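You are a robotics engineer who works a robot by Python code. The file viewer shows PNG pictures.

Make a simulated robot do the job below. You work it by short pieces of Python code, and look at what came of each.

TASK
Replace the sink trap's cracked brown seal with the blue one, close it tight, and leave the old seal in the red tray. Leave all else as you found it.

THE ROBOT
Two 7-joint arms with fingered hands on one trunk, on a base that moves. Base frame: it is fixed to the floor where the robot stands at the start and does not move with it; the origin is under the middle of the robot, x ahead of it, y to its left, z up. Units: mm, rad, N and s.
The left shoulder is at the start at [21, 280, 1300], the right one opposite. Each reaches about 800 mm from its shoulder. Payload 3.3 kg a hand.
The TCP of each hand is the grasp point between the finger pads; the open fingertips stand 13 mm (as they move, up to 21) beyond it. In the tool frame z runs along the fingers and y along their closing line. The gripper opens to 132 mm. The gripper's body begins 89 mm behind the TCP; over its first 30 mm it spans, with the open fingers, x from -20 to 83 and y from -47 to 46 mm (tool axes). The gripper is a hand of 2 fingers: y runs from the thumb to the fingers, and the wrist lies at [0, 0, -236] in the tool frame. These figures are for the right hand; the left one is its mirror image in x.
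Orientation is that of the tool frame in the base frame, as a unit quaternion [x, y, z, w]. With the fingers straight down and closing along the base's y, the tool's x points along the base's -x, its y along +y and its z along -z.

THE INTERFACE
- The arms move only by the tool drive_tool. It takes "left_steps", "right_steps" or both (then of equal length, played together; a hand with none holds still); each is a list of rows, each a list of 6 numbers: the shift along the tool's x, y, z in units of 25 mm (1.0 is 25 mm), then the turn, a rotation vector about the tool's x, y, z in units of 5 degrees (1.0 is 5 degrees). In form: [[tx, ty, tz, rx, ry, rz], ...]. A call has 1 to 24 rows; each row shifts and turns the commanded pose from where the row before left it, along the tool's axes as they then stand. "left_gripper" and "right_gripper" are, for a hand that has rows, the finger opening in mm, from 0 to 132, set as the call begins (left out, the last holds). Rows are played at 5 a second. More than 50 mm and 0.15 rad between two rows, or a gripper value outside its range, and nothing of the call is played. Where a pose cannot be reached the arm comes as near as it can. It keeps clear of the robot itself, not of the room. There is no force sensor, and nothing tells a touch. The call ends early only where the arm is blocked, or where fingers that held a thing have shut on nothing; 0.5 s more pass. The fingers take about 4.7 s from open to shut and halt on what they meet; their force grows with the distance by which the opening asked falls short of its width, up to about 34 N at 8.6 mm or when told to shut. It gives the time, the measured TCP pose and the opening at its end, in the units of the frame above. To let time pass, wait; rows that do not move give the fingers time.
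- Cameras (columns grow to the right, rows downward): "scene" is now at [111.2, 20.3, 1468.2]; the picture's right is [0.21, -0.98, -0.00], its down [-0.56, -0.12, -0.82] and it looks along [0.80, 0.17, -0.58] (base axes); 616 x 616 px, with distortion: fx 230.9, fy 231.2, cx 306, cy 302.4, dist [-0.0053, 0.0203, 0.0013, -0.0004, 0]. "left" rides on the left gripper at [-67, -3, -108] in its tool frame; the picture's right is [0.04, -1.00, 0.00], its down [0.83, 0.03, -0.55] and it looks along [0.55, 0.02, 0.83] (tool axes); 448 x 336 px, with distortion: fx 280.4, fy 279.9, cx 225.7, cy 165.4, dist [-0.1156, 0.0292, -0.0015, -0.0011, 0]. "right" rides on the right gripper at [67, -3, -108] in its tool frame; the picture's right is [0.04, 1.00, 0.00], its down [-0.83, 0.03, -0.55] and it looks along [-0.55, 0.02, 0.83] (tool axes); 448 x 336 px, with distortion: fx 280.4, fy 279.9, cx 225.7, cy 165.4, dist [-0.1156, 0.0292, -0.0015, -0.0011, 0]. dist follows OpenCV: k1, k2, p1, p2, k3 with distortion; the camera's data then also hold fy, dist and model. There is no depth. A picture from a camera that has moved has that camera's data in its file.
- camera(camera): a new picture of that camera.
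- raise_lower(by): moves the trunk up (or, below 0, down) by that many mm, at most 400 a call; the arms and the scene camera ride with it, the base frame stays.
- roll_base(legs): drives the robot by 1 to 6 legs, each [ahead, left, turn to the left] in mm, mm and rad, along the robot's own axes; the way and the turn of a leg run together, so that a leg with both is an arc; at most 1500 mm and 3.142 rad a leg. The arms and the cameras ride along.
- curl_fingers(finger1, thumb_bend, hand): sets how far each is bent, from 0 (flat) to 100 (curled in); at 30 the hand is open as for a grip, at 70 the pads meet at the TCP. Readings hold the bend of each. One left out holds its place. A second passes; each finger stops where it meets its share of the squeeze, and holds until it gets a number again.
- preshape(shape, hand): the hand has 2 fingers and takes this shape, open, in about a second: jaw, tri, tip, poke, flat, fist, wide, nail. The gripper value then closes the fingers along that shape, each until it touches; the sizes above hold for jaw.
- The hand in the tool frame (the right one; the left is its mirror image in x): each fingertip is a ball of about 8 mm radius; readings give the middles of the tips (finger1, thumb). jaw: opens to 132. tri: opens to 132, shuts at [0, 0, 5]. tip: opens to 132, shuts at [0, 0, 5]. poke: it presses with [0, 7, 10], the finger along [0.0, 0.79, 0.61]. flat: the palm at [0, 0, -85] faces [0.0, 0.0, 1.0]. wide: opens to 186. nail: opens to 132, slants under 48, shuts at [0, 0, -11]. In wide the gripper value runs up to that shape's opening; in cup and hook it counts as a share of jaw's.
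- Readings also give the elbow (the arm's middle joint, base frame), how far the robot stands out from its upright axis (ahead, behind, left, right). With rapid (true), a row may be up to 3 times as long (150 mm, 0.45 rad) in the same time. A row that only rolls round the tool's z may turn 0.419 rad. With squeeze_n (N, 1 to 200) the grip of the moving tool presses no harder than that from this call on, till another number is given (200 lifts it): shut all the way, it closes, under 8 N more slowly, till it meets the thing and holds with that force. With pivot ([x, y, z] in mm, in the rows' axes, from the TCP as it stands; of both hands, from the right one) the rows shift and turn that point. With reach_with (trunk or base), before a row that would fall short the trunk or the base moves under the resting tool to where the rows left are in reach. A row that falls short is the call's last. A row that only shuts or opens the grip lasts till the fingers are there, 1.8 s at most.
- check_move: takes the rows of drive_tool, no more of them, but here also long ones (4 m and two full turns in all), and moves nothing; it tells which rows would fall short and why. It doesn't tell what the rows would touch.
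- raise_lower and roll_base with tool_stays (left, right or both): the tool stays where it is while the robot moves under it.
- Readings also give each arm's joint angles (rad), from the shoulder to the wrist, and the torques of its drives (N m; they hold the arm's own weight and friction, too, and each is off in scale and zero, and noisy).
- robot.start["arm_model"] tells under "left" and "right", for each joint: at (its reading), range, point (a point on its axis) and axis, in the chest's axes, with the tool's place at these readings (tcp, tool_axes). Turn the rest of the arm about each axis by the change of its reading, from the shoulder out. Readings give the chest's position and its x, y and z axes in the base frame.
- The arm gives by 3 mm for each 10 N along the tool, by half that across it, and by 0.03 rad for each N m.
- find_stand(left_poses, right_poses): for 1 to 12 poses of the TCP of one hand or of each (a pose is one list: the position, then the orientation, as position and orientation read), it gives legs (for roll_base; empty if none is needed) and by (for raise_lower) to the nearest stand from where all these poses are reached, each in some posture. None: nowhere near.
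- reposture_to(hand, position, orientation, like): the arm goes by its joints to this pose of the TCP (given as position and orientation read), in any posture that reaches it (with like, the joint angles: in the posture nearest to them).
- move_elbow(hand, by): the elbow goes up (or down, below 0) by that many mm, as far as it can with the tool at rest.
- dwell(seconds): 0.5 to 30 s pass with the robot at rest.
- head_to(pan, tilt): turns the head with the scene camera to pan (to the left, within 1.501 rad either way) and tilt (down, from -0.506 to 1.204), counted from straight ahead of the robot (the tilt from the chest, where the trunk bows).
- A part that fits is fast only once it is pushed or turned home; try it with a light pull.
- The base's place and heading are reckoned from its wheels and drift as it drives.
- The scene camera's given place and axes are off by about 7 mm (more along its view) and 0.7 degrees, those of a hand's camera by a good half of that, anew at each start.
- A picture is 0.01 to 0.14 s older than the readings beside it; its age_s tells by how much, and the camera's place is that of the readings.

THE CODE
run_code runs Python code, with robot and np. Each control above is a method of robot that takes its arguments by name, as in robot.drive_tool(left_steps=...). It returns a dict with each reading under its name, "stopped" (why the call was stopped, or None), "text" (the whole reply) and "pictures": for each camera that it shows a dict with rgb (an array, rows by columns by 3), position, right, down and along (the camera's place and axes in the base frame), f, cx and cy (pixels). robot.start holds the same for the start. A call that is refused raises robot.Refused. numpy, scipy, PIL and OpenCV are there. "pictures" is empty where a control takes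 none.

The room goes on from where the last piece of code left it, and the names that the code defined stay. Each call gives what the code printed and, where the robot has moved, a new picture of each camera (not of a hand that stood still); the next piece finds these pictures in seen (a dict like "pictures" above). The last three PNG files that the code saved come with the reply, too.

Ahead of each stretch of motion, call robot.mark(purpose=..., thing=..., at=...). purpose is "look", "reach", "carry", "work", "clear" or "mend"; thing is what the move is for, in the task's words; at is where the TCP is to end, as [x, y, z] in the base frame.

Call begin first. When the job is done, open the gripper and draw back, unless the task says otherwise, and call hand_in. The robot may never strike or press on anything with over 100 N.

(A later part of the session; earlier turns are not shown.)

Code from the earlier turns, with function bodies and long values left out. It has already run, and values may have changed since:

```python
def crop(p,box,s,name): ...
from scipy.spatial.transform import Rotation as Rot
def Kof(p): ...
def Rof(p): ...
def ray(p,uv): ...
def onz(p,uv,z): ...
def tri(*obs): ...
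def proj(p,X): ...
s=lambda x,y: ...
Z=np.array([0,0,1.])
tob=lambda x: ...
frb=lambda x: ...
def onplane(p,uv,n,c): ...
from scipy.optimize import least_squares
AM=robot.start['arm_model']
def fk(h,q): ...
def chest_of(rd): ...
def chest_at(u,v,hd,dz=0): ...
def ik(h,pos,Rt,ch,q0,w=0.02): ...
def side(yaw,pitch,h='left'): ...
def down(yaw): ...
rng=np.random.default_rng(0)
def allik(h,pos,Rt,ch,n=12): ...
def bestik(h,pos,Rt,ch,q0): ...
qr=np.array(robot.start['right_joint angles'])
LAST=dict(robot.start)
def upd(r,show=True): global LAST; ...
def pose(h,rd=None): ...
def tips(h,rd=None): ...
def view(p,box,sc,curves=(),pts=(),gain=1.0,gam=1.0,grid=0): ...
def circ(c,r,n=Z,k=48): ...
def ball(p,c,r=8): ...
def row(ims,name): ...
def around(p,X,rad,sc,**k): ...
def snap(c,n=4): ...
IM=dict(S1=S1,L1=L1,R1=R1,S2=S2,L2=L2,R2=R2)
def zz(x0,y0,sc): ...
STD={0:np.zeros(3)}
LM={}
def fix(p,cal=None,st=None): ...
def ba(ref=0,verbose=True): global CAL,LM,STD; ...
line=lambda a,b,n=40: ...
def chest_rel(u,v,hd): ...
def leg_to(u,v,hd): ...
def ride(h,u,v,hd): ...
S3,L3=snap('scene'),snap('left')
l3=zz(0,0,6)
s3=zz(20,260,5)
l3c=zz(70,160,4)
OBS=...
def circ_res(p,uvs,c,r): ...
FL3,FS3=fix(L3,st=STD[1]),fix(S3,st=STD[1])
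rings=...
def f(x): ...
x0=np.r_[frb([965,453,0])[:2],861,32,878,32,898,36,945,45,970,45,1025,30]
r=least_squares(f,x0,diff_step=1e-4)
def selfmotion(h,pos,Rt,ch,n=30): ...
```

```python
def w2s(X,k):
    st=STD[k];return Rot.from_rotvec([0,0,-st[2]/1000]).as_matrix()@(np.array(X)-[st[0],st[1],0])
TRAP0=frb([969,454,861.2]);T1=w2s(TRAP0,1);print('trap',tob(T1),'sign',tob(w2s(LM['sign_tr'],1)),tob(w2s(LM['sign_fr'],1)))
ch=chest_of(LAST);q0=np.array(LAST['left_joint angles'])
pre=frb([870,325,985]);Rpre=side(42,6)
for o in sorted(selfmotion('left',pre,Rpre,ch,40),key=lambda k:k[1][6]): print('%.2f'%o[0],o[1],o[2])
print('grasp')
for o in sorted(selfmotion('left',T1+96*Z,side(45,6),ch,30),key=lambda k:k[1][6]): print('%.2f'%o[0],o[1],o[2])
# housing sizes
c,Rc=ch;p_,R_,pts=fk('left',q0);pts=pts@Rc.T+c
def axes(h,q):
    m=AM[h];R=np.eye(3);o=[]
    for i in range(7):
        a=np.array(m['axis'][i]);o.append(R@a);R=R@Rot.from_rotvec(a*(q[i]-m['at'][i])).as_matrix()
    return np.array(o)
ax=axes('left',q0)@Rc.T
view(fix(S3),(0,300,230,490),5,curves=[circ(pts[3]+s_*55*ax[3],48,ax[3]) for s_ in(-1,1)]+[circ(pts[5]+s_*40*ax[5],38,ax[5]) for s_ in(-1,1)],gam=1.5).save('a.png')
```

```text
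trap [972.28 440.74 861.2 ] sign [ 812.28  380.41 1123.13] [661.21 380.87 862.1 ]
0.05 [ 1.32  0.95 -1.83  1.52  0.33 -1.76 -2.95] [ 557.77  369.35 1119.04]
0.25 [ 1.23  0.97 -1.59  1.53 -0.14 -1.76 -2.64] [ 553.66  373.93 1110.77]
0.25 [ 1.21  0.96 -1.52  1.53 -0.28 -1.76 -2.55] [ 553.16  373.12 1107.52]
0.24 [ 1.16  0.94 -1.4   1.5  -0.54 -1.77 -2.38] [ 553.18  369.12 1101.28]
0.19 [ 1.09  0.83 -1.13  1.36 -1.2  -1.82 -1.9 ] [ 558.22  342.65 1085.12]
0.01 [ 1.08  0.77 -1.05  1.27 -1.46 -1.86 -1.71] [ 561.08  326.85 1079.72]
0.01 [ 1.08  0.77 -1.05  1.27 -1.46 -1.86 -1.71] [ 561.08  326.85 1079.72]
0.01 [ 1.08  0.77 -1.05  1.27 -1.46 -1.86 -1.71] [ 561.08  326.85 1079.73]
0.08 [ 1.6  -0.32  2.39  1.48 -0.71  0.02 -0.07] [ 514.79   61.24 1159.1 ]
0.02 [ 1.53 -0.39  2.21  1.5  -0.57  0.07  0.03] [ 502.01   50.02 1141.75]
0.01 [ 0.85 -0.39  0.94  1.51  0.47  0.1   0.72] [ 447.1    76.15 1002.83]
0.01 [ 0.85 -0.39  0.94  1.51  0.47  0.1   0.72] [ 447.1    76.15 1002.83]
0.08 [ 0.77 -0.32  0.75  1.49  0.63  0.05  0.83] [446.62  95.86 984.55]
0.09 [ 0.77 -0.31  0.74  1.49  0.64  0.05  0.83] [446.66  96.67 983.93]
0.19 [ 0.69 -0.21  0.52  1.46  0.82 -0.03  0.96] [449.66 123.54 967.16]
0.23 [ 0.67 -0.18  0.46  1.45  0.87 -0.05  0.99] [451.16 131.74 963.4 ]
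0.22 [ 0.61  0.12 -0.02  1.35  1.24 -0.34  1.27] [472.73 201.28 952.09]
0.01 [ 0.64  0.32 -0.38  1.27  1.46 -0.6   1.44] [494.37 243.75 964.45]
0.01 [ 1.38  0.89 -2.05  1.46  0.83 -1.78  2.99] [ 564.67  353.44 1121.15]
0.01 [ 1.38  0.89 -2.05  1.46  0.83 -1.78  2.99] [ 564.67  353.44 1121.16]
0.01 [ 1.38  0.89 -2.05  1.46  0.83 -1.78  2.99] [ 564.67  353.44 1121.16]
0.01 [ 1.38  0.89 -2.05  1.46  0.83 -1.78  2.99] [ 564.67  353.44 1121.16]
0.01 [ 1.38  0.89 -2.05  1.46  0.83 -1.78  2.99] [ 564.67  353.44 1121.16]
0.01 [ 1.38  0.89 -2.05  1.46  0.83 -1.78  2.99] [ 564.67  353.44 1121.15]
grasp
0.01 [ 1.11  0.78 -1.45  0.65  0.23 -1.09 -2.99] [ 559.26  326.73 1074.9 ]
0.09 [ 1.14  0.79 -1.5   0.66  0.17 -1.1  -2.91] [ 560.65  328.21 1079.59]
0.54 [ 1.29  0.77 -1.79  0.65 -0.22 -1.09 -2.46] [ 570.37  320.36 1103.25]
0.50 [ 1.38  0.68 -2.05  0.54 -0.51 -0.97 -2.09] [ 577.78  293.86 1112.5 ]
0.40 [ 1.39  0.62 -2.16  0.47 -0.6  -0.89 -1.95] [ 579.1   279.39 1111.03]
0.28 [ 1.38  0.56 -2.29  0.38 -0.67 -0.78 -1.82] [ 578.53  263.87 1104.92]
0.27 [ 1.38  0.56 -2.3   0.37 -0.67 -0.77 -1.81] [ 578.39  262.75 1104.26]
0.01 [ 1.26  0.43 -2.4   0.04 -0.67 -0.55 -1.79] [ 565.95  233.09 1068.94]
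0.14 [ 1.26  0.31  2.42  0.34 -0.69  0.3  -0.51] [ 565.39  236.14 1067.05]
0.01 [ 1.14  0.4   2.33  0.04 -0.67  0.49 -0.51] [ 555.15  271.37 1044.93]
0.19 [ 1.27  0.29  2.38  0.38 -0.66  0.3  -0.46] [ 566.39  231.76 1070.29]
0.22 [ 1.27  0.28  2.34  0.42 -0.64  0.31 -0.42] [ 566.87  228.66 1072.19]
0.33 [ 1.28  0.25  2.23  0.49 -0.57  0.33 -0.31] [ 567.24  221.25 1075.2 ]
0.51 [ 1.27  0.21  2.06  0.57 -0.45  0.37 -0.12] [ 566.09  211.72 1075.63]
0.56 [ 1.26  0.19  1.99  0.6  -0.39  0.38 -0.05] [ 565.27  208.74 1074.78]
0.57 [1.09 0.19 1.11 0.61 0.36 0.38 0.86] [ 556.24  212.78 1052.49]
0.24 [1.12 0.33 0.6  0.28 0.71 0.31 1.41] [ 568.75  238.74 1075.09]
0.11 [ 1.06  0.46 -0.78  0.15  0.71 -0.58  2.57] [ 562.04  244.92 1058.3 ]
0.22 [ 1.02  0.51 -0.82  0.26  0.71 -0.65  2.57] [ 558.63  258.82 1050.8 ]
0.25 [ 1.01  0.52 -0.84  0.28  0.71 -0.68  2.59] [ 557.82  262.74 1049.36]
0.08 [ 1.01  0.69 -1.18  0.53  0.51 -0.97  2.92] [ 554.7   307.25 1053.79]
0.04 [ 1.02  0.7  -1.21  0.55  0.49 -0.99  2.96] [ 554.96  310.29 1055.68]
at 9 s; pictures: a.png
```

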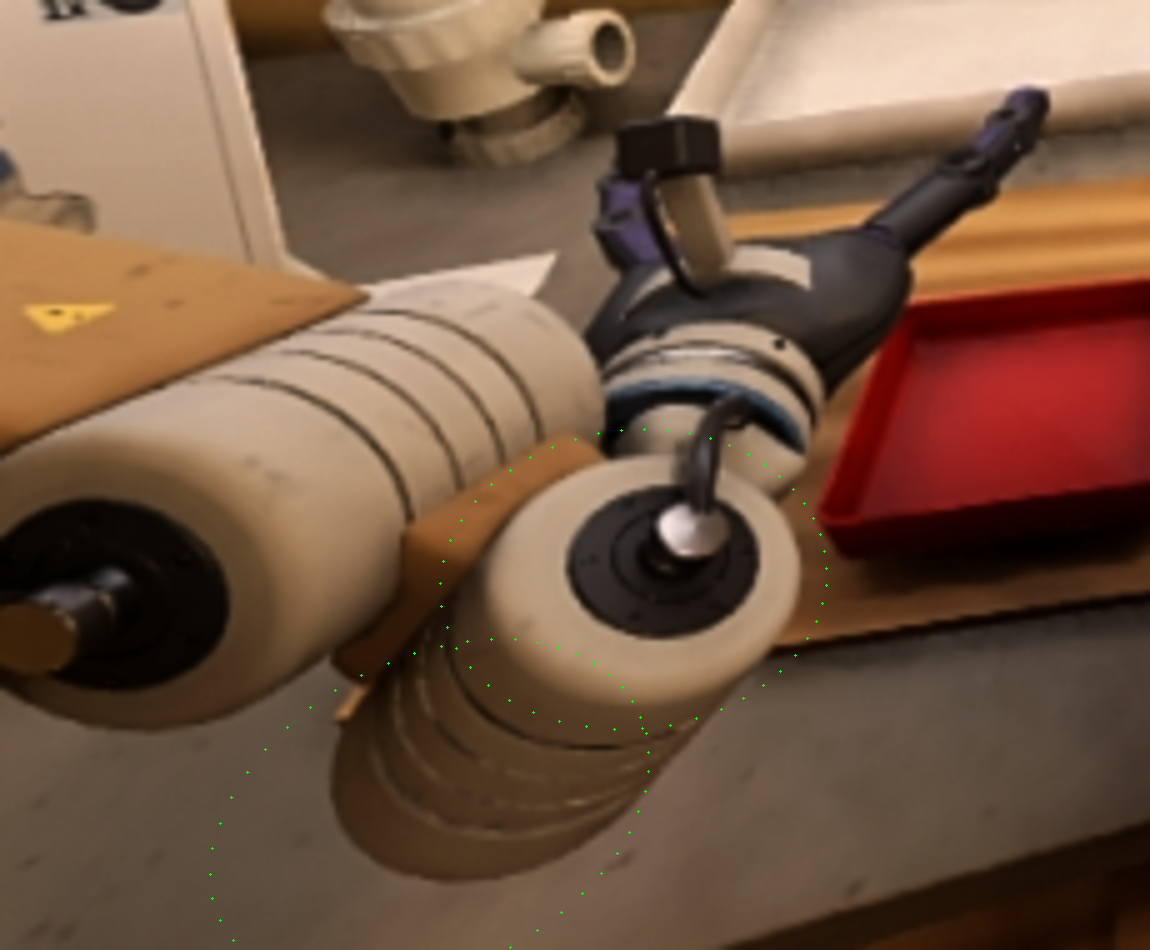

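```python
def jpath(h,q1,ch=None,n=9,q0=None):
    c,Rc=ch or chest_of(LAST);q0=np.array(LAST[h+'_joint angles'] if q0 is None else q0)
    for t in np.linspace(0,1,n):
        p,R,pts=fk(h,q0+(q1-q0)*t);print('  tcp',tob(c+Rc@p).round(),'elb',tob(c+Rc@pts[3]).round(),'wr',tob(c+Rc@pts[5]).round())
for pt,a in (([830,270,1020],25),([860,300,1010],30),([900,230,1020],10)):
    o=bestik('left',frb(pt),side(a,6),ch,[.61,.12,0,1.35,1.24,-.34,1.27]);print(pt,a,*o);jpath('left',o[0])
```

```text
[830, 270, 1020] 25 [ 0.39 -0.01  0.04  1.91  1.05 -0.5   0.96] 0.0 0.0 [411.94 194.39 917.18] [ 617.06  170.66 1044.83]
  tcp [ 697.  168. 1022.] elb [ 553.  392. 1167.] wr [ 463.  167. 1055.]
  tcp [ 693.   69. 1017.] elb [ 568.  356. 1144.] wr [ 469.  115. 1076.]
  tcp [ 675.  -28. 1039.] elb [ 573.  321. 1114.] wr [ 471.   71. 1106.]
  tcp [ 662. -100. 1093.] elb [ 568.  289. 1079.] wr [ 479.   42. 1141.]
  tcp [ 673. -127. 1163.] elb [ 554.  261. 1042.] wr [ 500.   33. 1172.]
  tcp [ 721.  -96. 1219.] elb [ 531.  238. 1006.] wr [ 535.   45. 1185.]
  tcp [ 791.   -8. 1222.] elb [499. 219. 971.] wr [ 576.   75. 1171.]
  tcp [ 844.  123. 1152.] elb [459. 205. 941.] wr [ 610.  119. 1122.]
  tcp [ 830.  270. 1020.] elb [412. 194. 917.] wr [ 617.  171. 1045.]
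[860, 300, 1010] 30 [ 0.48  0.04  0.11  1.71  1.01 -0.44  1.07] 0.0 0.0 [436.61 198.07 928.75] [ 656.53  182.47 1034.82]
  tcp [ 697.  168. 1022.] elb [ 553.  392. 1167.] wr [ 463.  167. 1055.]
  tcp [ 703.   72. 1023.] elb [ 568.  357. 1146.] wr [ 477.  113. 1078.]
  tcp [ 698.  -22. 1051.] elb [ 574.  323. 1119.] wr [ 487.   67. 1111.]
  tcp [ 696.  -91. 1108.] elb [ 571.  292. 1088.] wr [ 503.   38. 1148.]
  tcp [ 718. -112. 1179.] elb [ 560.  265. 1054.] wr [ 530.   31. 1181.]
  tcp [ 770.  -74. 1231.] elb [ 541.  242. 1019.] wr [ 571.   46. 1194.]
  tcp [ 839.   21. 1227.] elb [513. 224. 986.] wr [ 616.   81. 1176.]
  tcp [ 884.  155. 1148.] elb [478. 209. 955.] wr [ 651.  129. 1121.]
  tcp [ 860.  300. 1010.] elb [437. 198. 929.] wr [ 657.  182. 1035.]
[900, 230, 1020] 10 [ 0.42  0.32 -0.09  1.72  0.72 -0.71  1.5 ] 0.0 0.0 [453.36 274.95 933.4 ] [ 668.6   189.16 1044.8 ]
  tcp [ 697.  168. 1022.] elb [ 553.  392. 1167.] wr [ 463.  167. 1055.]
  tcp [ 708.   97. 1014.] elb [ 563.  367. 1145.] wr [ 479.  123. 1069.]
  tcp [ 714.   28. 1022.] elb [ 568.  344. 1119.] wr [ 495.   85. 1089.]
  tcp [ 723.  -29. 1047.] elb [ 565.  323. 1089.] wr [ 514.   59. 1113.]
  tcp [ 746.  -59. 1082.] elb [ 556.  306. 1056.] wr [ 542.   48. 1134.]
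  tcp [ 786.  -50. 1113.] elb [ 540.  293. 1023.] wr [ 577.   57. 1144.]
  tcp [ 839.    3. 1121.] elb [518. 283. 991.] wr [ 617.   84. 1135.]
  tcp [ 886.  100. 1091.] elb [489. 277. 960.] wr [ 652.  129. 1102.]
  tcp [ 900.  230. 1020.] elb [453. 275. 933.] wr [ 669.  189. 1045.]
at 9 s; pictures: none, as the robot has not moved
```

```python
ba(ref=1,verbose=False)
def s2w(X,k):
    st=STD[k];return Rot.from_rotvec([0,0,st[2]/1000]).as_matrix()@np.array(X)+[st[0],st[1],0]
for n in ('ring','board_fr','board_fl','board_br','board_bl','tray_fl','tray_br','sign_fr','sign_tr','outlet'):print(n,tob(LM[n]))
FS3=fix(S3)
print('blue',tob(onz(FS3,(297,398),861)),tob(onz(FS3,(295,391),900)),tob(onz(FS3,(267,331),900)),'edge',tob(onz(FS3,(300,449),861)),tob(onz(FS3,(100,506),861)))
ch=chest_of(LAST);Wk=np.array([555,-15,0.])
for a in (10,-5,-20,-35,-50):
    o=[k for k in selfmotion('left',frb(Wk+957*Z),side(a,6),ch) if k[1][6]<0 and k[1][2]<0]
    if o:b=max(o,key=lambda k:k[0]);print('L',a,'%.2f'%b[0],b[1],b[2])
for a in (10,25,40,60,90):
    o=selfmotion('right',frb(Wk+923*Z),side(a,6,'right'),ch)
    if o:b=max(o,key=lambda k:k[0]);print('R',a,'%.2f'%b[0],b[1],b[2])
ql=np.array([2.2,.1,-2.1,1.5,-1.1,.6,0])
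for p in (Wk+960*Z,Wk+1120*Z,[664,278,880],[660,120,885],[570,430,920],[540,290,900],[680,-20,900],[775,170,920]):
    print('Ltop',p,*bestik('left',frb(p),down(-90),ch,ql))
```

```text
ring [662.38 277.98 879.28]
board_fr [558.11  39.55 865.96]
board_fl [597.45 355.96 866.09]
board_br [815.82   7.81 865.9 ]
board_bl [856.84 326.75 866.24]
tray_fl [609.9  189.67 896.47]
tray_br [705.32  43.97 896.43]
sign_fr [661.21 380.87 862.1 ]
sign_tr [ 812.28  380.41 1123.13]
outlet [960.55 366.13 923.24]
blue [572.37 -83.01 861.  ] [565.23 -77.29 900.  ] [774.22 -44.24 900.  ] edge [467.02 -63.45 861.  ] [477.58 260.39 861.  ]
R 10 0.31 [ 0.42 -0.09 -1.54  1.64  0.89 -0.51  1.69] [ 165.79 -247.25  914.53]
R 25 0.52 [ 0.79  0.11 -1.76  1.72  0.65 -0.54  2.2 ] [ 216.45 -340.68  964.74]
R 40 0.60 [ 0.59  0.19 -1.23  1.69 -0.07 -0.24  2.18] [ 174.4  -346.87  939.09]
R 60 0.60 [ 0.84  0.2  -1.25  1.42 -0.37  0.23  2.32] [ 221.89 -370.95  985.75]
R 90 0.09 [ 1.17 -0.31 -1.85  0.24 -0.03  1.41  2.69] [ 309.19 -253.19 1060.56]
Ltop [555. -15. 960.] [ 2.23  0.23 -2.14  1.83 -1.03  0.49 -2.69] 0.0 0.0 [ 532.22  183.79 1336.05] [ 555.02  -15.01 1196.32]
Ltop [ 555.  -15. 1120.] [ 2.66  0.11 -2.3   1.61 -0.99  1.03 -2.84] 0.0 0.0 [ 442.69  192.82 1424.31] [ 555.    -15.01 1356.3 ]
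Ltop [664, 278, 880] [ 2.29  0.87 -2.56  2.18 -1.12  0.   -2.99] 60.3 0.222 [ 542.14  368.37 1287.36] [ 588.73  209.62 1114.91]
Ltop [660, 120, 885] [ 2.2   0.49 -2.56  1.83 -0.83  0.31 -2.99] 15.7 0.058 [ 558.3   259.03 1307.68] [ 638.82  107.71 1121.54]
Ltop [570, 430, 920] [ 2.43  1.19 -2.56  2.49 -1.46 -0.04 -2.99] 115.3 0.245 [ 504.85  444.18 1254.17] [ 525.65  271.05 1120.7 ]
Ltop [540, 290, 900] [ 2.28  1.24 -2.25  2.5  -1.46  0.09 -2.99] 22.2 0.087 [ 507.63  446.69 1238.36] [ 527.14  253.72 1135.39]
Ltop [680, -20, 900] [ 2.05  0.08 -2.56  1.26 -0.75  0.69 -2.99] 0.5 0.002 [ 542.28  137.43 1284.59] [ 679.31  -19.87 1136.31]
Ltop [775, 170, 920] [ 2.22  0.51 -2.56  1.68 -0.92  0.29 -2.99] 71.7 0.266 [ 556.32  265.71 1311.24] [ 674.83  121.01 1146.82]
at 9 s; pictures: none, as the robot has not moved
```

```python
lo,hi=np.array(AM['left']['range']).T
mg=lambda q:float(np.min(np.minimum(q-lo,hi-q)))
qs=np.array([1.6,.8,-2.,1.8,-.5,-1.5,-2.2])
for pit in (25,35):
    print('pitch',pit,'fetch',*bestik('left',T1+96*Z,side(45,pit),ch,qs))
    for W_ in ([555,-15],[620,-20],[770,100],[770,200]):
        s_=''
        for a in (20,0,-20,-40,-60):
            o=bestik('left',frb([*W_,957]),side(a,pit),ch,qs);s_+=' | %d: m%.2f e%.0f'%(a,mg(o[0]),o[1])
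        print(W_,s_)
for a in (0,-20,-40): print(*bestik('left',frb([555,-15,957]),side(a,35),ch,qs))
for p in (Wk+960*Z,Wk+1120*Z,[664,278,880],[660,120,885],[570,430,920],[540,290,900],[680,-20,900],[775,170,920]):
    print('Ltop',p,*bestik('left',frb(p),down(120),ch,ql))
```

```text
pitch 25 fetch [ 1.48  0.77 -1.74  0.56 -0.69 -0.8  -2.32] 0.0 0.0 [ 580.17  314.28 1147.06] [ 820.88  289.34 1057.1 ]
[555, -15]  | 20: m0.01 e114 | 0: m0.01 e62 | -20: m0.01 e10 | -40: m0.01 e26 | -60: m0.01 e27
[620, -20]  | 20: m0.01 e83 | 0: m0.01 e31 | -20: m0.12 e0 | -40: m0.06 e0 | -60: m0.01 e15
[770, 100]  | 20: m0.01 e0 | 0: m0.31 e0 | -20: m0.11 e0 | -40: m0.01 e7 | -60: m0.01 e28
[770, 200]  | 20: m0.13 e0 | 0: m0.28 e0 | -20: m0.01 e6 | -40: m0.01 e29 | -60: m0.01 e40
pitch 35 fetch [ 1.45  0.73 -1.31  0.35 -0.65 -0.8  -2.74] 0.0 0.0 [ 582.63  304.1  1151.83] [ 835.43  303.89 1092.76]
[555, -15]  | 20: m0.01 e103 | 0: m0.01 e56 | -20: m0.01 e11 | -40: m0.01 e30 | -60: m0.01 e18
[620, -20]  | 20: m0.01 e76 | 0: m0.01 e30 | -20: m0.01 e18 | -40: m0.07 e0 | -60: m0.13 e0
[770, 100]  | 20: m0.01 e0 | 0: m0.18 e0 | -20: m0.39 e0 | -40: m0.06 e0 | -60: m0.01 e14
[770, 200]  | 20: m0.01 e0 | 0: m0.18 e0 | -20: m0.29 e0 | -40: m0.01 e12 | -60: m0.01 e49
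[ 0.89  0.51 -1.37  2.3  -0.05 -2.   -2.99] 56.3 0.177 [ 532.66  264.43 1007.72] [ 412.16   28.35 1060.53]
[ 1.77  0.15 -2.56  2.5   0.99 -2.   -2.99] 10.6 0.041 [ 567.38  149.09 1206.2 ] [ 377.39   60.26 1078.34]
[ 2.29 -0.39 -2.56  2.5  -1.04 -0.99 -0.54] 29.7 0.031 [ 434.29   43.93 1327.98] [ 423.73   81.5  1088.03]
Ltop [555. -15. 960.] [ 2.19  0.25 -2.08  1.82 -1.09  0.47  0.95] 0.0 0.0 [ 538.33  186.08 1327.51] [ 554.98  -14.84 1196.32]
Ltop [ 555.  -15. 1120.] [ 2.6   0.14 -2.2   1.57 -1.15  0.99  0.74] 0.0 0.0 [ 455.54  192.6  1416.09] [ 554.96  -14.84 1356.3 ]
Ltop [664, 278, 880] [ 2.08  1.15 -2.21  1.78 -1.34  0.14  0.  ] 0.0 0.0 [ 529.4   423.03 1227.75] [ 663.96  278.13 1116.32]
Ltop [660, 120, 885] [ 1.99  0.67 -2.18  1.7  -1.18  0.25  0.41] 0.0 0.0 [ 575.07  294.66 1255.51] [ 659.97  120.15 1121.32]
Ltop [570, 430, 920] [ 2.41  1.42 -2.56  1.7  -1.46  0.11 -0.35] 86.6 0.084 [ 476.12  482.83 1204.6 ] [ 644.39  389.61 1098.69]
Ltop [540, 290, 900] [ 2.6   1.38 -2.55  2.43 -1.46  0.11  0.39] 0.0 0.0 [ 475.49  479.92 1225.92] [ 540.    290.1  1136.31]
Ltop [680, -20, 900] [ 1.91  0.16 -2.22  1.13 -1.15  0.53  0.4 ] 0.0 0.0 [ 557.91  147.49 1252.82] [ 679.96  -19.83 1136.32]
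Ltop [775, 170, 920] [ 1.95  0.51 -2.36  0.95 -1.24  0.6  -0.17] 0.0 0.0 [ 579.09  251.44 1251.38] [ 774.94  170.14 1156.31]
at 9 s; pictures: none, as the robot has not moved
```

```python
def chest_dz(st,dz):
    c,Rc=chest_rel(*st);return c+dz*Z,Rc@Rot.from_euler('y',-dz*0.0223/120).as_matrix()
seeds=[qs,np.array([1.9,.1,-2.3,2.2,-.8,-1.4,-1.3])]
for st,dz in (((150,13,-27),0),((150,13,-27),100),((70,13,-27),0),((70,50,-27),0),((90,0,-12),0)):
  c_=chest_dz(st,dz);print(st,dz)
  for W_ in ([555,-15],[535,-80]):
    s_=''
    for a in (0,-15,-30,-45):
        o=max([bestik('left',frb([*W_,957]),side(a,22),c_,q) for q in seeds],key=lambda o:mg(o[0])-o[1]);s_+=' | %d: m%.2f e%.0f'%(a,mg(o[0]),o[1])
    o=bestik('left',frb([*W_,960]),down(120),c_,ql);o2=bestik('left',frb([*W_,1110]),down(120),c_,ql)
    print('  ',W_,s_,' top %.2f %.2f'%(mg(o[0]),mg(o2[0])))
```

```text
(150, 13, -27) 0
   [555, -15]  | 0: m0.01 e65 | -15: m0.01 e21 | -30: m0.01 e9 | -45: m0.01 e25  top 0.37 0.32
   [535, -80]  | 0: m0.01 e74 | -15: m0.01 e37 | -30: m0.01 e2 | -45: m0.04 e0  top 0.39 0.34
(150, 13, -27) 100
   [555, -15]  | 0: m0.01 e44 | -15: m0.01 e15 | -30: m0.05 e0 | -45: m0.14 e0  top 0.38 0.36
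   [535, -80]  | 0: m0.01 e45 | -15: m0.01 e14 | -30: m0.07 e0 | -45: m0.24 e0  top 0.38 0.38
(70, 13, -27) 0
   [555, -15]  | 0: m0.01 e26 | -15: m0.07 e0 | -30: m0.11 e0 | -45: m0.01 e1  top 0.33 0.10
   [535, -80]  | 0: m0.01 e32 | -15: m0.01 e0 | -30: m0.27 e0 | -45: m0.13 e0  top 0.35 0.01
(70, 50, -27) 0
   [555, -15]  | 0: m0.01 e24 | -15: m0.06 e0 | -30: m0.22 e0 | -45: m0.01 e3  top 0.33 0.01
   [535, -80]  | 0: m0.01 e25 | -15: m0.03 e0 | -30: m0.31 e0 | -45: m0.28 e0  top 0.23 0.01
(90, 0, -12) 0
   [555, -15]  | 0: m0.01 e0 | -15: m0.24 e0 | -30: m0.29 e0 | -45: m0.01 e5  top 0.24 0.01
   [535, -80]  | 0: m0.01 e2 | -15: m0.17 e0 | -30: m0.44 e0 | -45: m0.18 e0  top 0.01 0.01
at 9 s; pictures: none, as the robot has not moved
```

```python
qrh=np.array([.6,.1,-1.5,1.6,.6,-.4,1.9])
for dz in (120,170):
  c_=chest_dz((150,13,-27),dz);print(dz)
  for W_ in ([570,-15],[540,-60]):
    for a in (-20,-30,-40):
        o=max([bestik('left',frb([*W_,957]),side(a,22),c_,q) for q in seeds],key=lambda o:mg(o[0])-o[1]);o2=bestik('right',frb([*W_,923]),side(a+37,6,'right'),c_,qrh)
        print('  ',W_,a,'L m%.2f e%.0f'%(mg(o[0]),o[1]),o[0],'R m%.2f e%.0f'%(mg(o2[0]),o2[1]),o2[0],o2[3].round(),o2[4].round())
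  for p in ([560,-25,960],[560,-25,1110],[664,278,880],[660,120,885],[530,150,900],[680,-20,900],[775,170,920]):
    print('   Ltop',p,*bestik('left',frb(p),down(120),c_,ql)[:4])
```

```text
120
   [570, -15] -20 L m0.01 e0 [ 0.97  0.39 -1.87  2.09 -0.77 -2.   -2.05] R m0.29 e0 [ 0.24 -0.11 -1.26  1.18  0.45  0.    1.84] [ 136. -227. 1024.] [345. -84. 948.]
   [570, -15] -30 L m0.10 e0 [ 1.12  0.4  -2.05  2.15 -0.94 -1.9  -1.81] R m0.15 e0 [ 0.18 -0.25 -1.29  1.05  0.68  0.01  1.8 ] [ 136. -184. 1030.] [337. -44. 948.]
   [570, -15] -40 L m0.16 e0 [ 1.32  0.3  -2.33  2.18 -1.09 -1.84 -1.46] R m0.01 e5 [ 0.25 -0.39 -1.54  0.79  1.01 -0.12  2.02] [ 159. -152. 1049.] [333. -10. 952.]
   [540, -60] -20 L m0.01 e1 [ 1.19  0.12 -2.25  2.   -0.02 -2.   -2.4 ] R m0.46 e0 [ 0.16  0.06 -1.17  1.41  0.37 -0.02  1.79] [  95. -264. 1013.] [ 315. -129.  948.]
   [540, -60] -30 L m0.07 e0 [ 1.03  0.28 -1.95  2.06 -0.84 -1.93 -1.99] R m0.35 e0 [ 0.11 -0.05 -1.24  1.32  0.63 -0.03  1.74] [  97. -227. 1013.] [307. -89. 948.]
   [540, -60] -40 L m0.17 e0 [ 1.22  0.24 -2.16  2.12 -0.99 -1.84 -1.71] R m0.19 e0 [ 0.05 -0.21 -1.24  1.17  0.83  0.04  1.69] [ 101. -177. 1022.] [305. -48. 948.]
   Ltop [560, -25, 960] [ 1.81  0.22 -2.08  1.68 -1.09  0.17  0.87] 0.0 0.0 [ 567.36  159.27 1351.31]
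   Ltop [560, -25, 1110] [ 2.24  0.21 -2.1   1.74 -1.1   0.57  0.91] 0.0 0.0 [ 524.37  180.54 1466.  ]
   Ltop [664, 278, 880] [ 1.44  1.13 -1.87  1.58 -1.15 -0.07 -0.12] 0.0 0.0 [ 540.49  411.03 1270.12]
   Ltop [660, 120, 885] [ 1.54  0.66 -2.    1.49 -1.12  0.    0.26] 0.0 0.0 [ 585.66  284.6  1278.54]
   Ltop [530, 150, 900] [ 1.6   0.8  -2.08  2.17 -1.15 -0.26  0.74] 0.0 0.0 [ 579.25  324.4  1290.23]
   Ltop [680, -20, 900] [ 1.54  0.13 -2.08  0.87 -1.14  0.29  0.24] 0.0 0.0 [ 560.66  132.81 1274.77]
   Ltop [775, 170, 920] [ 1.57  0.51 -2.13  0.74 -1.17  0.4  -0.26] 0.0 0.0 [ 587.22  240.28 1282.39]
170
   [570, -15] -20 L m0.07 e0 [ 0.97  0.29 -2.03  1.89 -0.82 -1.94 -1.81] R m0.18 e0 [ 0.2  -0.23 -1.15  0.85  0.39  0.26  1.82] [ 144. -197. 1080.] [345. -84. 948.]
   [570, -15] -30 L m0.14 e0 [ 1.11  0.26 -2.25  1.94 -0.97 -1.87 -1.56] R m0.01 e0 [ 0.14 -0.39 -1.07  0.68  0.55  0.34  1.77] [ 147. -149. 1095.] [337. -44. 948.]
   [570, -15] -40 L m0.06 e0 [ 1.25  0.14 -2.51  1.96 -1.1  -1.83 -1.23] R m0.01 e20 [ 0.14 -0.39 -1.28  0.72  0.83  0.15  1.92] [ 143. -145. 1095.] [325. -27. 966.]
   [540, -60] -20 L m0.05 e0 [ 0.91  0.15 -1.97  1.78 -0.75 -1.96 -1.94] R m0.38 e0 [ 0.14 -0.02 -1.13  1.13  0.35  0.19  1.81] [ 103. -243. 1064.] [ 315. -129.  948.]
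   [540, -60] -30 L m0.13 e0 [ 1.04  0.16 -2.13  1.86 -0.89 -1.88 -1.74] R m0.26 e0 [ 0.09 -0.14 -1.16  1.03  0.58  0.2   1.8 ] [ 104. -203. 1068.] [307. -89. 948.]
   [540, -60] -40 L m0.20 e0 [ 1.18  0.08 -2.36  1.91 -1.02 -1.81 -1.45] R m0.07 e0 [ 0.02 -0.33 -1.06  0.85  0.72  0.31  1.74] [ 112. -150. 1083.] [305. -48. 948.]
   Ltop [560, -25, 960] [ 1.64  0.21 -2.06  1.59 -1.1   0.06  0.8 ] 0.0 0.0 [ 570.69  154.92 1355.79]
   Ltop [560, -25, 1110] [ 2.09  0.22 -2.09  1.76 -1.09  0.43  0.93] 0.0 0.0 [ 543.38  173.33 1482.16]
   Ltop [664, 278, 880] [ 1.2   1.07 -1.74  1.44 -1.06 -0.11 -0.22] 0.0 0.0 [ 540.65  400.03 1285.33]
   Ltop [660, 120, 885] [ 1.35  0.63 -1.9   1.34 -1.09 -0.07  0.15] 0.0 0.0 [ 580.1   277.04 1285.87]
   Ltop [530, 150, 900] [ 1.37  0.79 -1.99  2.03 -1.12 -0.37  0.6 ] 0.0 0.0 [ 573.63  325.29 1293.6 ]
   Ltop [680, -20, 900] [ 1.38  0.04 -2.08  0.62 -1.1   0.29  0.12] 0.0 0.0 [ 543.19  113.83 1281.57]
   Ltop [775, 170, 920] [ 1.42  0.41 -2.18  0.54 -1.06  0.47 -0.28] 0.0 0.0 [ 580.03  217.07 1292.36]
at 9 s; pictures: none, as the robot has not moved
```

```python
from scipy.interpolate import PchipInterpolator
from scipy.spatial.transform import Slerp
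def to_rows(p,R,poses):
    rows=[]
    for p2,R2_ in poses:
        rows.append([*(R.T@(p2-p)/25),*(np.degrees(Rot.from_matrix(R.T@R2_).as_rotvec())/5)]);p,R=p2,R2_
    return [[float(a) for a in r] for r in rows]
def path(p,R,wps,v=30,w=0.12,n=None):
    ps=np.array([p]+[a for a,b in wps]);Rs=Rot.from_matrix([R]+[b for a,b in wps])
    d=np.maximum(np.maximum(np.linalg.norm(np.diff(ps,axis=0),axis=1)/v,(Rs[:-1].inv()*Rs[1:]).magnitude()/w),.3);T=np.r_[0,np.cumsum(d)]
    n=n or int(np.ceil(T[-1]+.8));sp=np.ones(n)
    if n>2: sp[0]=sp[-1]=.6
    t=np.clip(np.cumsum(sp)/sp.sum()*T[-1],0,T[-1])
    return list(zip(PchipInterpolator(T,ps)(t),Slerp(T,Rs)(t).as_matrix()))
def mk(h,wps,**k):
    p,R=pose(h);return to_rows(p,R,path(p,R,wps,**k))
def chk(h,rows): print(len(rows),'rows:',robot.check_move(**{h+'_steps':rows})['text'][:700])
def drive(h,rows,grip=None,**k):
    a={h+'_steps':rows,**k}
    if grip is not None:a[h+'_gripper']=grip
    return upd(robot.drive_tool(**a))
Rg=side(45,22);Pg=T1+97*Z-4*Rg[:,2]
pre=Pg-85*Rg[:,2]
rows=mk('left',[(frb([820,265,1012]),side(17,15)),(pre,Rg)],v=28,w=.09)
print(tob(pre));chk('left',rows)
q=np.array(LAST['left_joint angles']);ch=chest_of(LAST)
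for p_,R_ in path(*pose('left'),[(frb([820,265,1012]),side(17,15)),(pre,Rg),(Pg,Rg)],v=50,w=.15):
    q,e,er,pts=ik('left',p_,R_,ch,q);print(tob(p_).round(),q,round(e,1),tob(pts[3]).round(),tob(pts[4]).round(),tob(pts[5]).round())
```

```text
[913.93 382.39 991.54]
12 rows: every row is in reach
left fingertips at the last pose, as now bent (base frame): [[954.0, 178.0, 990.0], [1025.0, 47.0, 990.0]]
[ 728.  184. 1019.] [ 1.64  1.11 -2.08  2.43 -0.34 -1.85 -2.41] 0.0 [ 544.  408. 1171.] [ 519.  223. 1100.] [ 496.  170. 1058.]
[ 768.  216. 1017.] [ 1.63  1.2  -2.03  2.31 -0.22 -1.71 -2.56] 0.0 [ 531.  428. 1170.] [ 547.  241. 1100.] [ 539.  181. 1065.]
[ 803.  249. 1014.] [ 1.5   1.25 -1.88  2.17  0.02 -1.61 -2.83] 0.0 [ 520.  440. 1158.] [ 572.  259. 1091.] [ 581.  192. 1070.]
[ 835.  282. 1010.] [ 0.96  1.22 -1.18  2.01 -0.04 -1.57 -2.99] 0.1 [ 510.  442. 1113.] [ 601.  266. 1085.] [ 624.  200. 1075.]
[ 863.  317. 1005.] [ 0.8   1.12 -0.85  1.82 -0.2  -1.57 -2.99] 0.0 [ 513.  427. 1087.] [ 636.  270. 1088.] [ 667.  207. 1079.]
[889. 352. 999.] [ 0.85  1.04 -0.8   1.6  -0.25 -1.56 -2.99] 0.0 [ 524.  408. 1081.] [ 673.  274. 1090.] [ 713.  217. 1081.]
[917. 386. 990.] [ 0.98  0.96 -0.87  1.31 -0.26 -1.49 -2.99] 0.0 [ 541.  383. 1087.] [ 712.  280. 1091.] [ 763.  231. 1079.]
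[949. 419. 973.] [ 1.08  0.94 -1.01  1.04 -0.21 -1.28 -2.99] 0.0 [ 550.  372. 1096.] [ 737.  301. 1079.] [ 795.  264. 1062.]
[970. 438. 960.] [ 1.15  0.88 -1.1   0.81 -0.18 -1.12 -2.99] 0.0 [ 560.  353. 1100.] [ 753.  310. 1069.] [ 815.  283. 1048.]
at 9 s; pictures: scene
```

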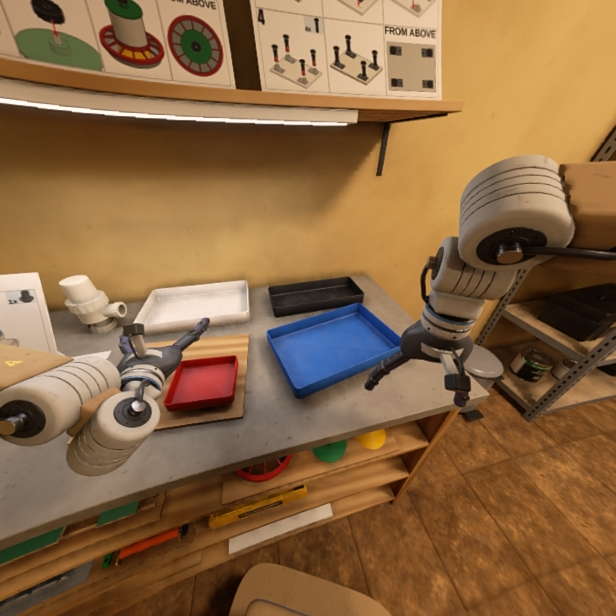

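```python
q0=np.array(LAST['left_joint angles']);c,Rc=chest_of(LAST);p_,R_,pts=fk('left',q0);pts=pts@Rc.T+c;ax=axes('left',q0)@Rc.T
view(fix(S3),(0,300,230,490),5,curves=[circ(pts[4]+s_*45*ax[4],32,ax[4],k=120) for s_ in(-1,1)],gam=1.5).save('a.png')
edge=np.linspace(LM['sign_fr'],LM['sign_tr'],60)
def cyl_d(P_,c,a,r,hl):
    d=P_-c;t=d@a;rr=np.linalg.norm(d-np.outer(t,a),axis=1);return np.hypot(np.maximum(abs(t)-hl,0),np.maximum(rr-r,0)).min()
for a in (45,50):
    o=[k for k in selfmotion('left',Pg,side(a,22),(c,Rc),30) if k[1][6]<0 and k[1][2]<0]
    out=[]
    for k in o:
        pts=fk('left',k[1])[2]@Rc.T+c;ax=axes('left',k[1])@Rc.T
        out.append((round(cyl_d(edge,pts[4],ax[4],34,50)),round(cyl_d(edge,pts[5],ax[5],32,60)),round(float(k[1][3]),2)))
    print(a,sorted(out))
```

```text
45 [(22, 62, 0.81), (24, 68, 0.8), (25, 71, 0.79), (41, 46, 0.62), (78, 37, 0.51), (78, 37, 0.51), (78, 37, 0.51)]
50 [(34, 77, 0.63), (49, 75, 0.43), (61, 69, 0.2), (64, 71, 0.04)]
at 9 s; pictures: a.png
```

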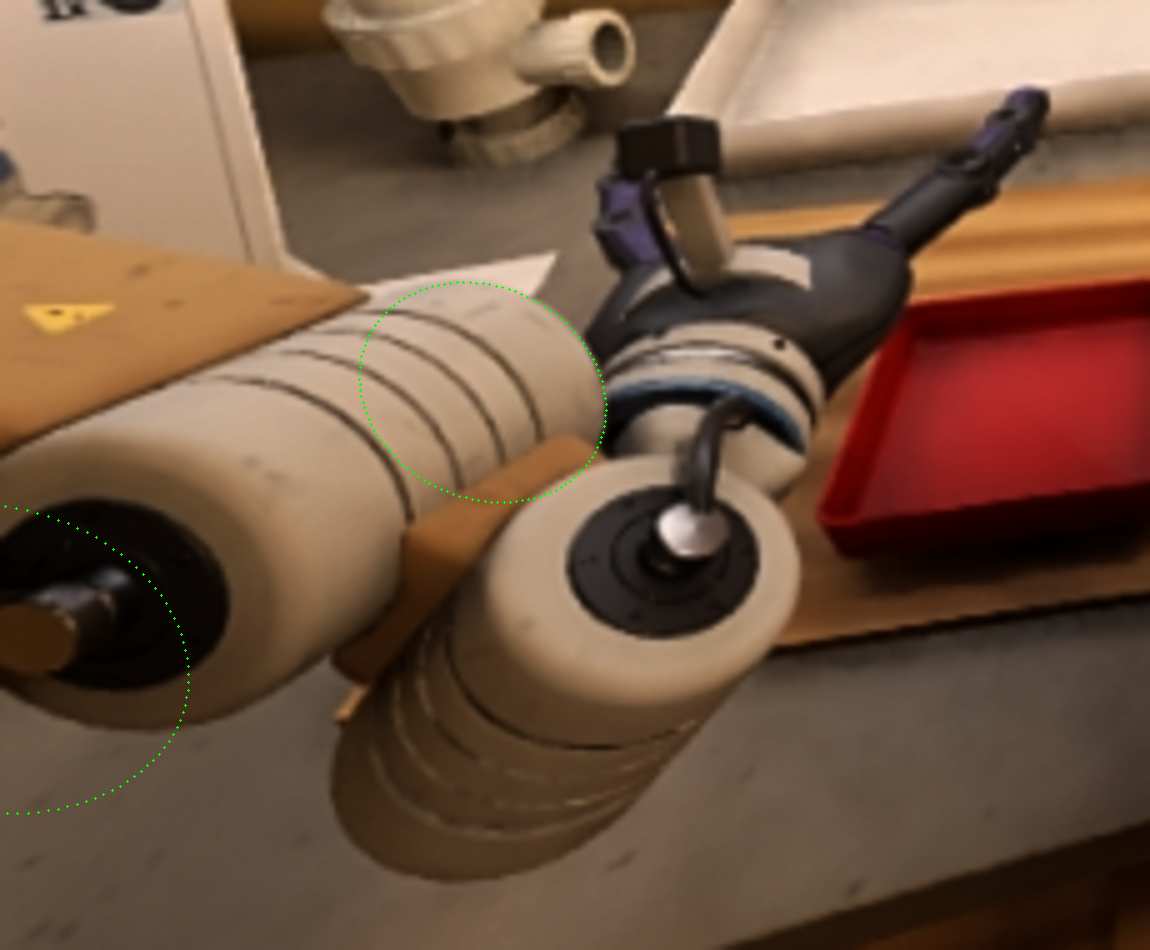

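```python
Rg=side(47,22);Pg=T1+97*Z-4*Rg[:,2];pre=Pg-85*Rg[:,2]
rows=mk('left',[(frb([820,262,1012]),side(17,15)),(pre,Rg)],v=28,w=.09)
robot.mark(purpose='reach',thing='sink trap',at=Pg.tolist())
r=drive('left',rows,112)
L4,S4=snap('left'),snap('scene');L4['st']=S4['st']=1
PROF=[(0,31),(18,31),(42,35.2),(82.4,41.1),(110,41.1),(166.4,31)]
def trapc(T,prof=PROF): return [circ(T+z*Z,r,k=90) for z,r in prof]
view(fix(L4),(0,0,448,336),3,curves=trapc(T1)).save('a.png')
```

```text
t 12.0 stopped: None
left bench [916.17 381.28 991.4 ] z [ 0.63  0.68 -0.37] y [-0.73  0.68  0.  ] w 111.5 q [ 1.01  0.95 -0.86  1.31 -0.41 -1.55 -2.85] tau [18.43, 3.65, 3.67, 1.45, 0.63, -0.41, 0.02] elb [ 548.14  377.3  1092.3 ]
right bench [ 449.61 -261.6   991.9 ] z [-0. -0. -1.] y [ 0.45  0.89 -0.  ] w 132.2 q [ 2.05  0.14 -1.75  1.56 -1.46  0.44  1.4 ] tau [13.88, -0.34, 3.76, -2.99, -0.1, 0.16, -0.19] elb [ 275.15 -379.82 1299.2 ]
at 12 s; pictures: scene, left, a.png
```

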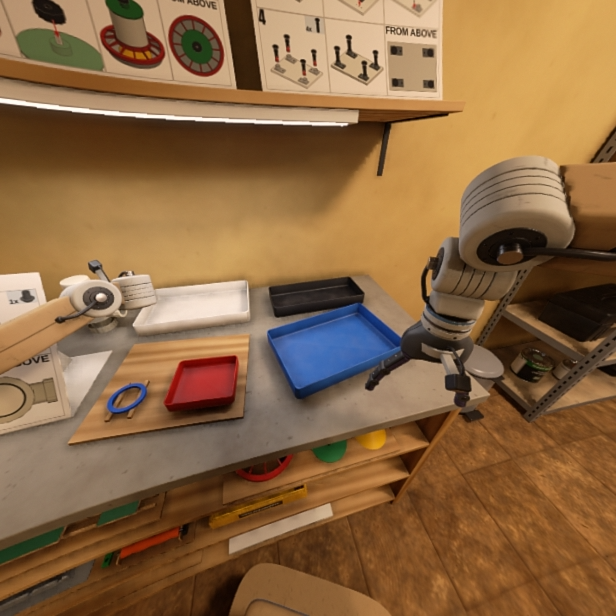

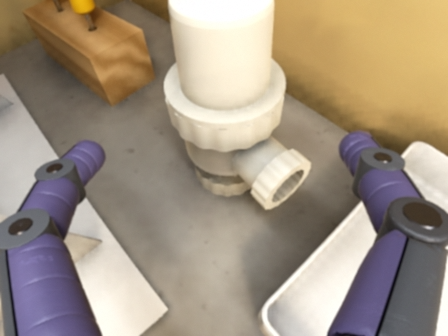

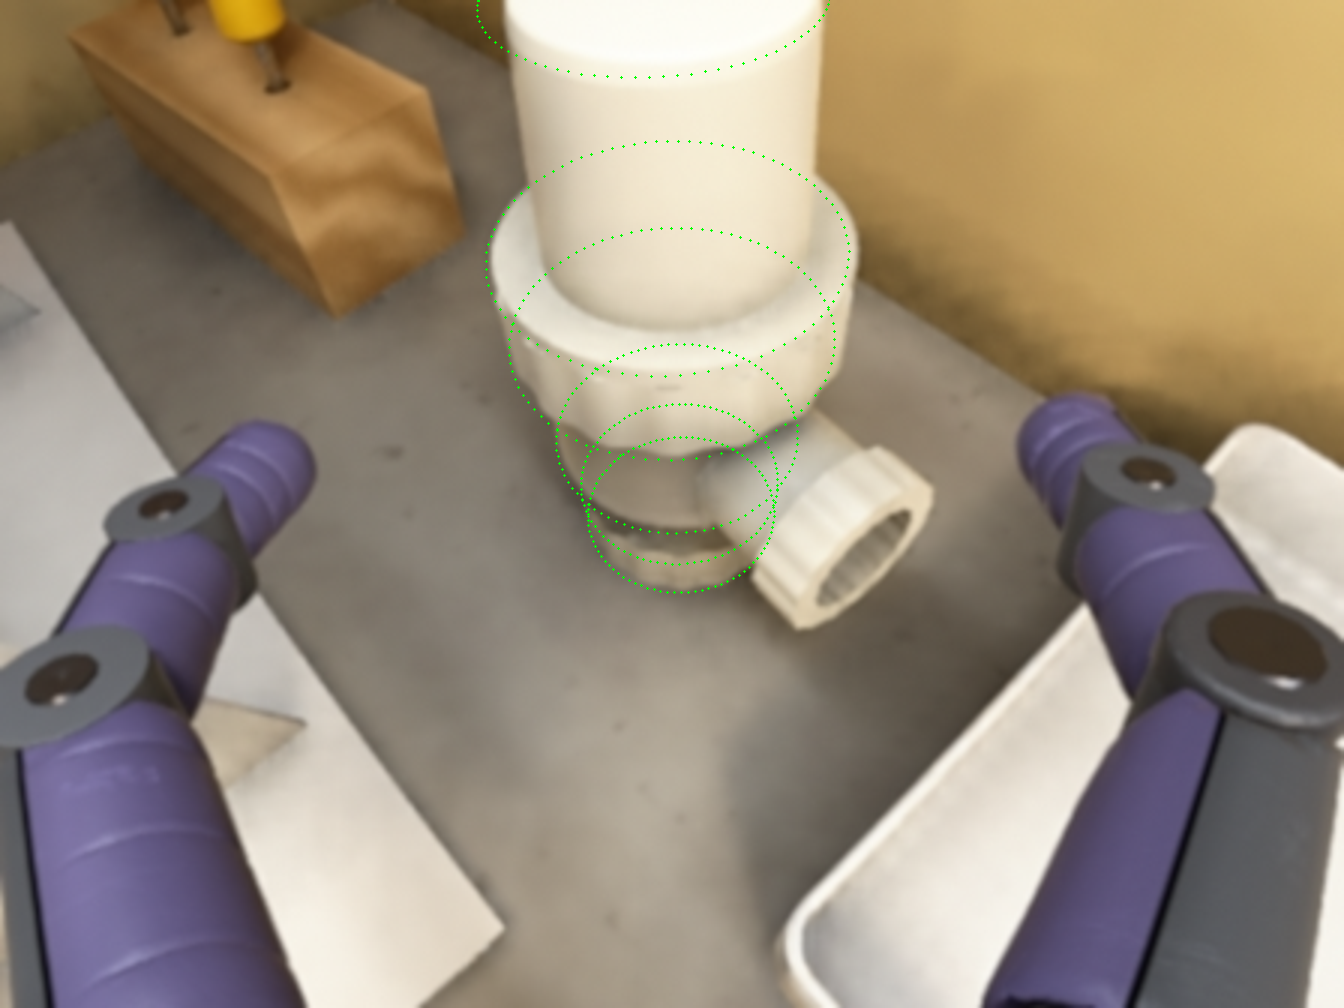

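```python
print(LAST['left_fingertips'],LAST['left_bend'])
def intool(pic,h,uv,x):
    p,R=pose(h,pic['rd']);return R.T@(onplane(fix(pic),uv,R[:,0],R[:,0]@p+x)-p)
a3=zz(0,0,3)
for x in (-11,):
  print('132',[intool(L3,'left',uv,x)[1:] for uv in [(28,222),(46.5,168.5),(408,209),(397,157)]])
  print('112',[intool(L4,'left',uv,x)[1:] for uv in [a3(61,680),a3(163,505),a3(1268,645),a3(1149,473)]])
print([intool(L4,'left',uv,0)[1:] for uv in [a3(262,472),a3(1072,445)]])
view(S4,(50,330,270,450),6).save('a.png')
```

```text
[[-0.2, 63.5, 5.1], [-0.1, -65.0, 4.5]] [36.0, 36.0]
132 [array([ 55.39, -51.21]), array([ 65.37, -22.16]), array([-57.29, -49.79]), array([-68.62, -21.42])]
112 [array([ 59.09, -50.43]), array([ 64.6 , -18.72]), array([-61.06, -49.41]), array([-63.6, -17.5])]
[array([65.3 ,  7.17]), array([-66.08,   8.54])]
at 12 s; pictures: a.png
```

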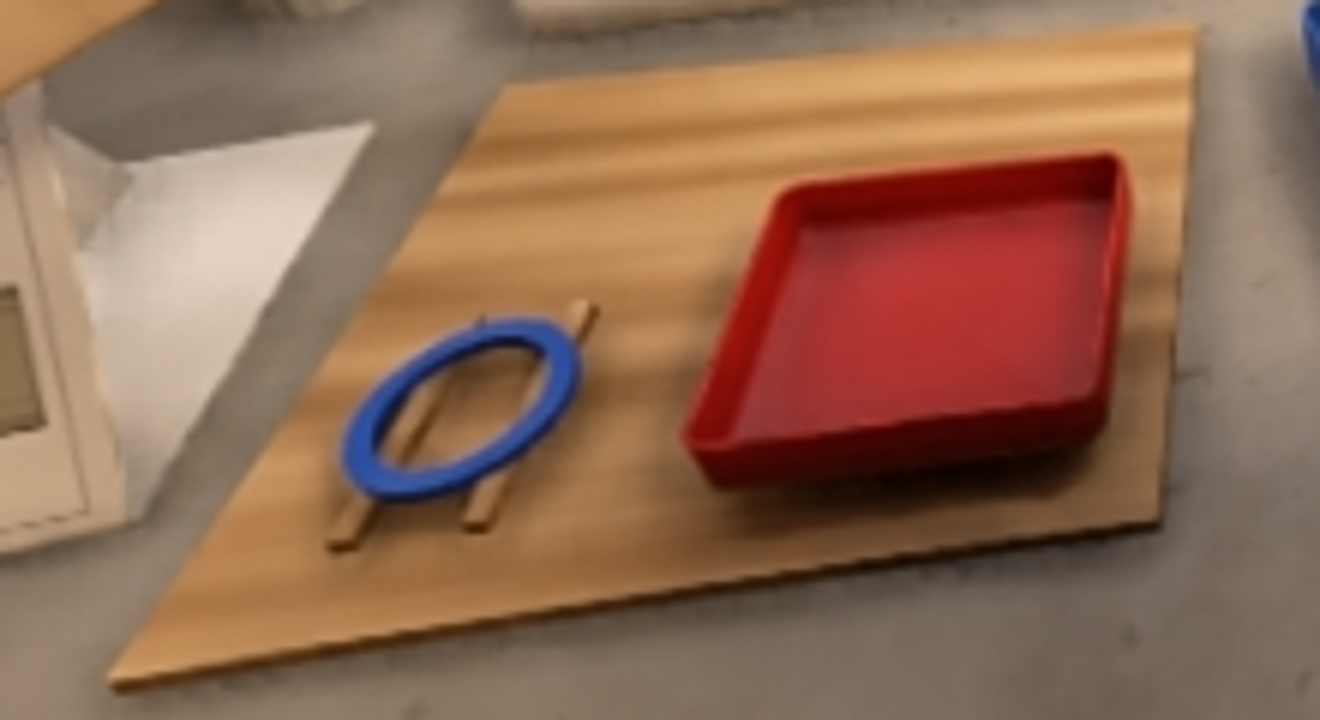

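```python
T1=T1-1.3*Rg[:,1]
Pg=T1+96.5*Z-3*Rg[:,2]+0.6*Rg[:,1]
r=drive('left',mk('left',[(Pg,Rg)],v=20),104)
r=drive('left',[[0]*6]*2,0,squeeze_n=25)
print(LAST['left_fingertips'])
L5=snap('left');L5['st']=1
view(fix(L5),(0,0,448,336),3,curves=trapc(T1)).save('a.png')
```

```text
t 14.1 stopped: None
left bench [971.79 438.04 960.  ] z [ 0.63  0.68 -0.37] y [-0.73  0.68  0.  ] w 102.5 q [ 1.28  0.86 -1.31  0.76 -0.43 -1.11 -2.69] tau [20.06, 2.08, 2.78, 0.46, 0.75, -0.55, 0.03] elb [ 568.33  340.59 1119.5 ]
right bench [ 450.3  -261.82  991.3 ] z [-0. -0. -1.] y [ 0.45  0.89 -0.  ] w 132.2 q [ 2.05  0.14 -1.75  1.56 -1.46  0.44  1.4 ] tau [13.95, 0.08, 3.59, -2.79, -0.08, 0.11, -0.18] elb [ 274.09 -379.4  1298.1 ]
t 16.1 stopped: None
left bench [971.73 438.23 960.  ] z [ 0.63  0.68 -0.37] y [-0.73  0.68  0.  ] w 75.2 q [ 1.28  0.86 -1.31  0.76 -0.42 -1.11 -2.69] tau [20.92, 0.91, 2.44, 0.18, 0.81, -0.48, 0.0] elb [ 568.33  340.59 1119.5 ]
right bench [ 450.27 -261.72  991.2 ] z [-0. -0. -1.] y [ 0.45  0.89 -0.  ] w 132.2 q [ 2.05  0.14 -1.75  1.56 -1.46  0.44  1.4 ] tau [14.0, 0.55, 3.68, -2.78, -0.11, 0.13, -0.23] elb [ 274.09 -379.4  1298.1 ]
[[-0.4, 44.5, 5.0], [0.3, -46.7, 4.7]]
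at 16 s; pictures: scene, left, a.png
```

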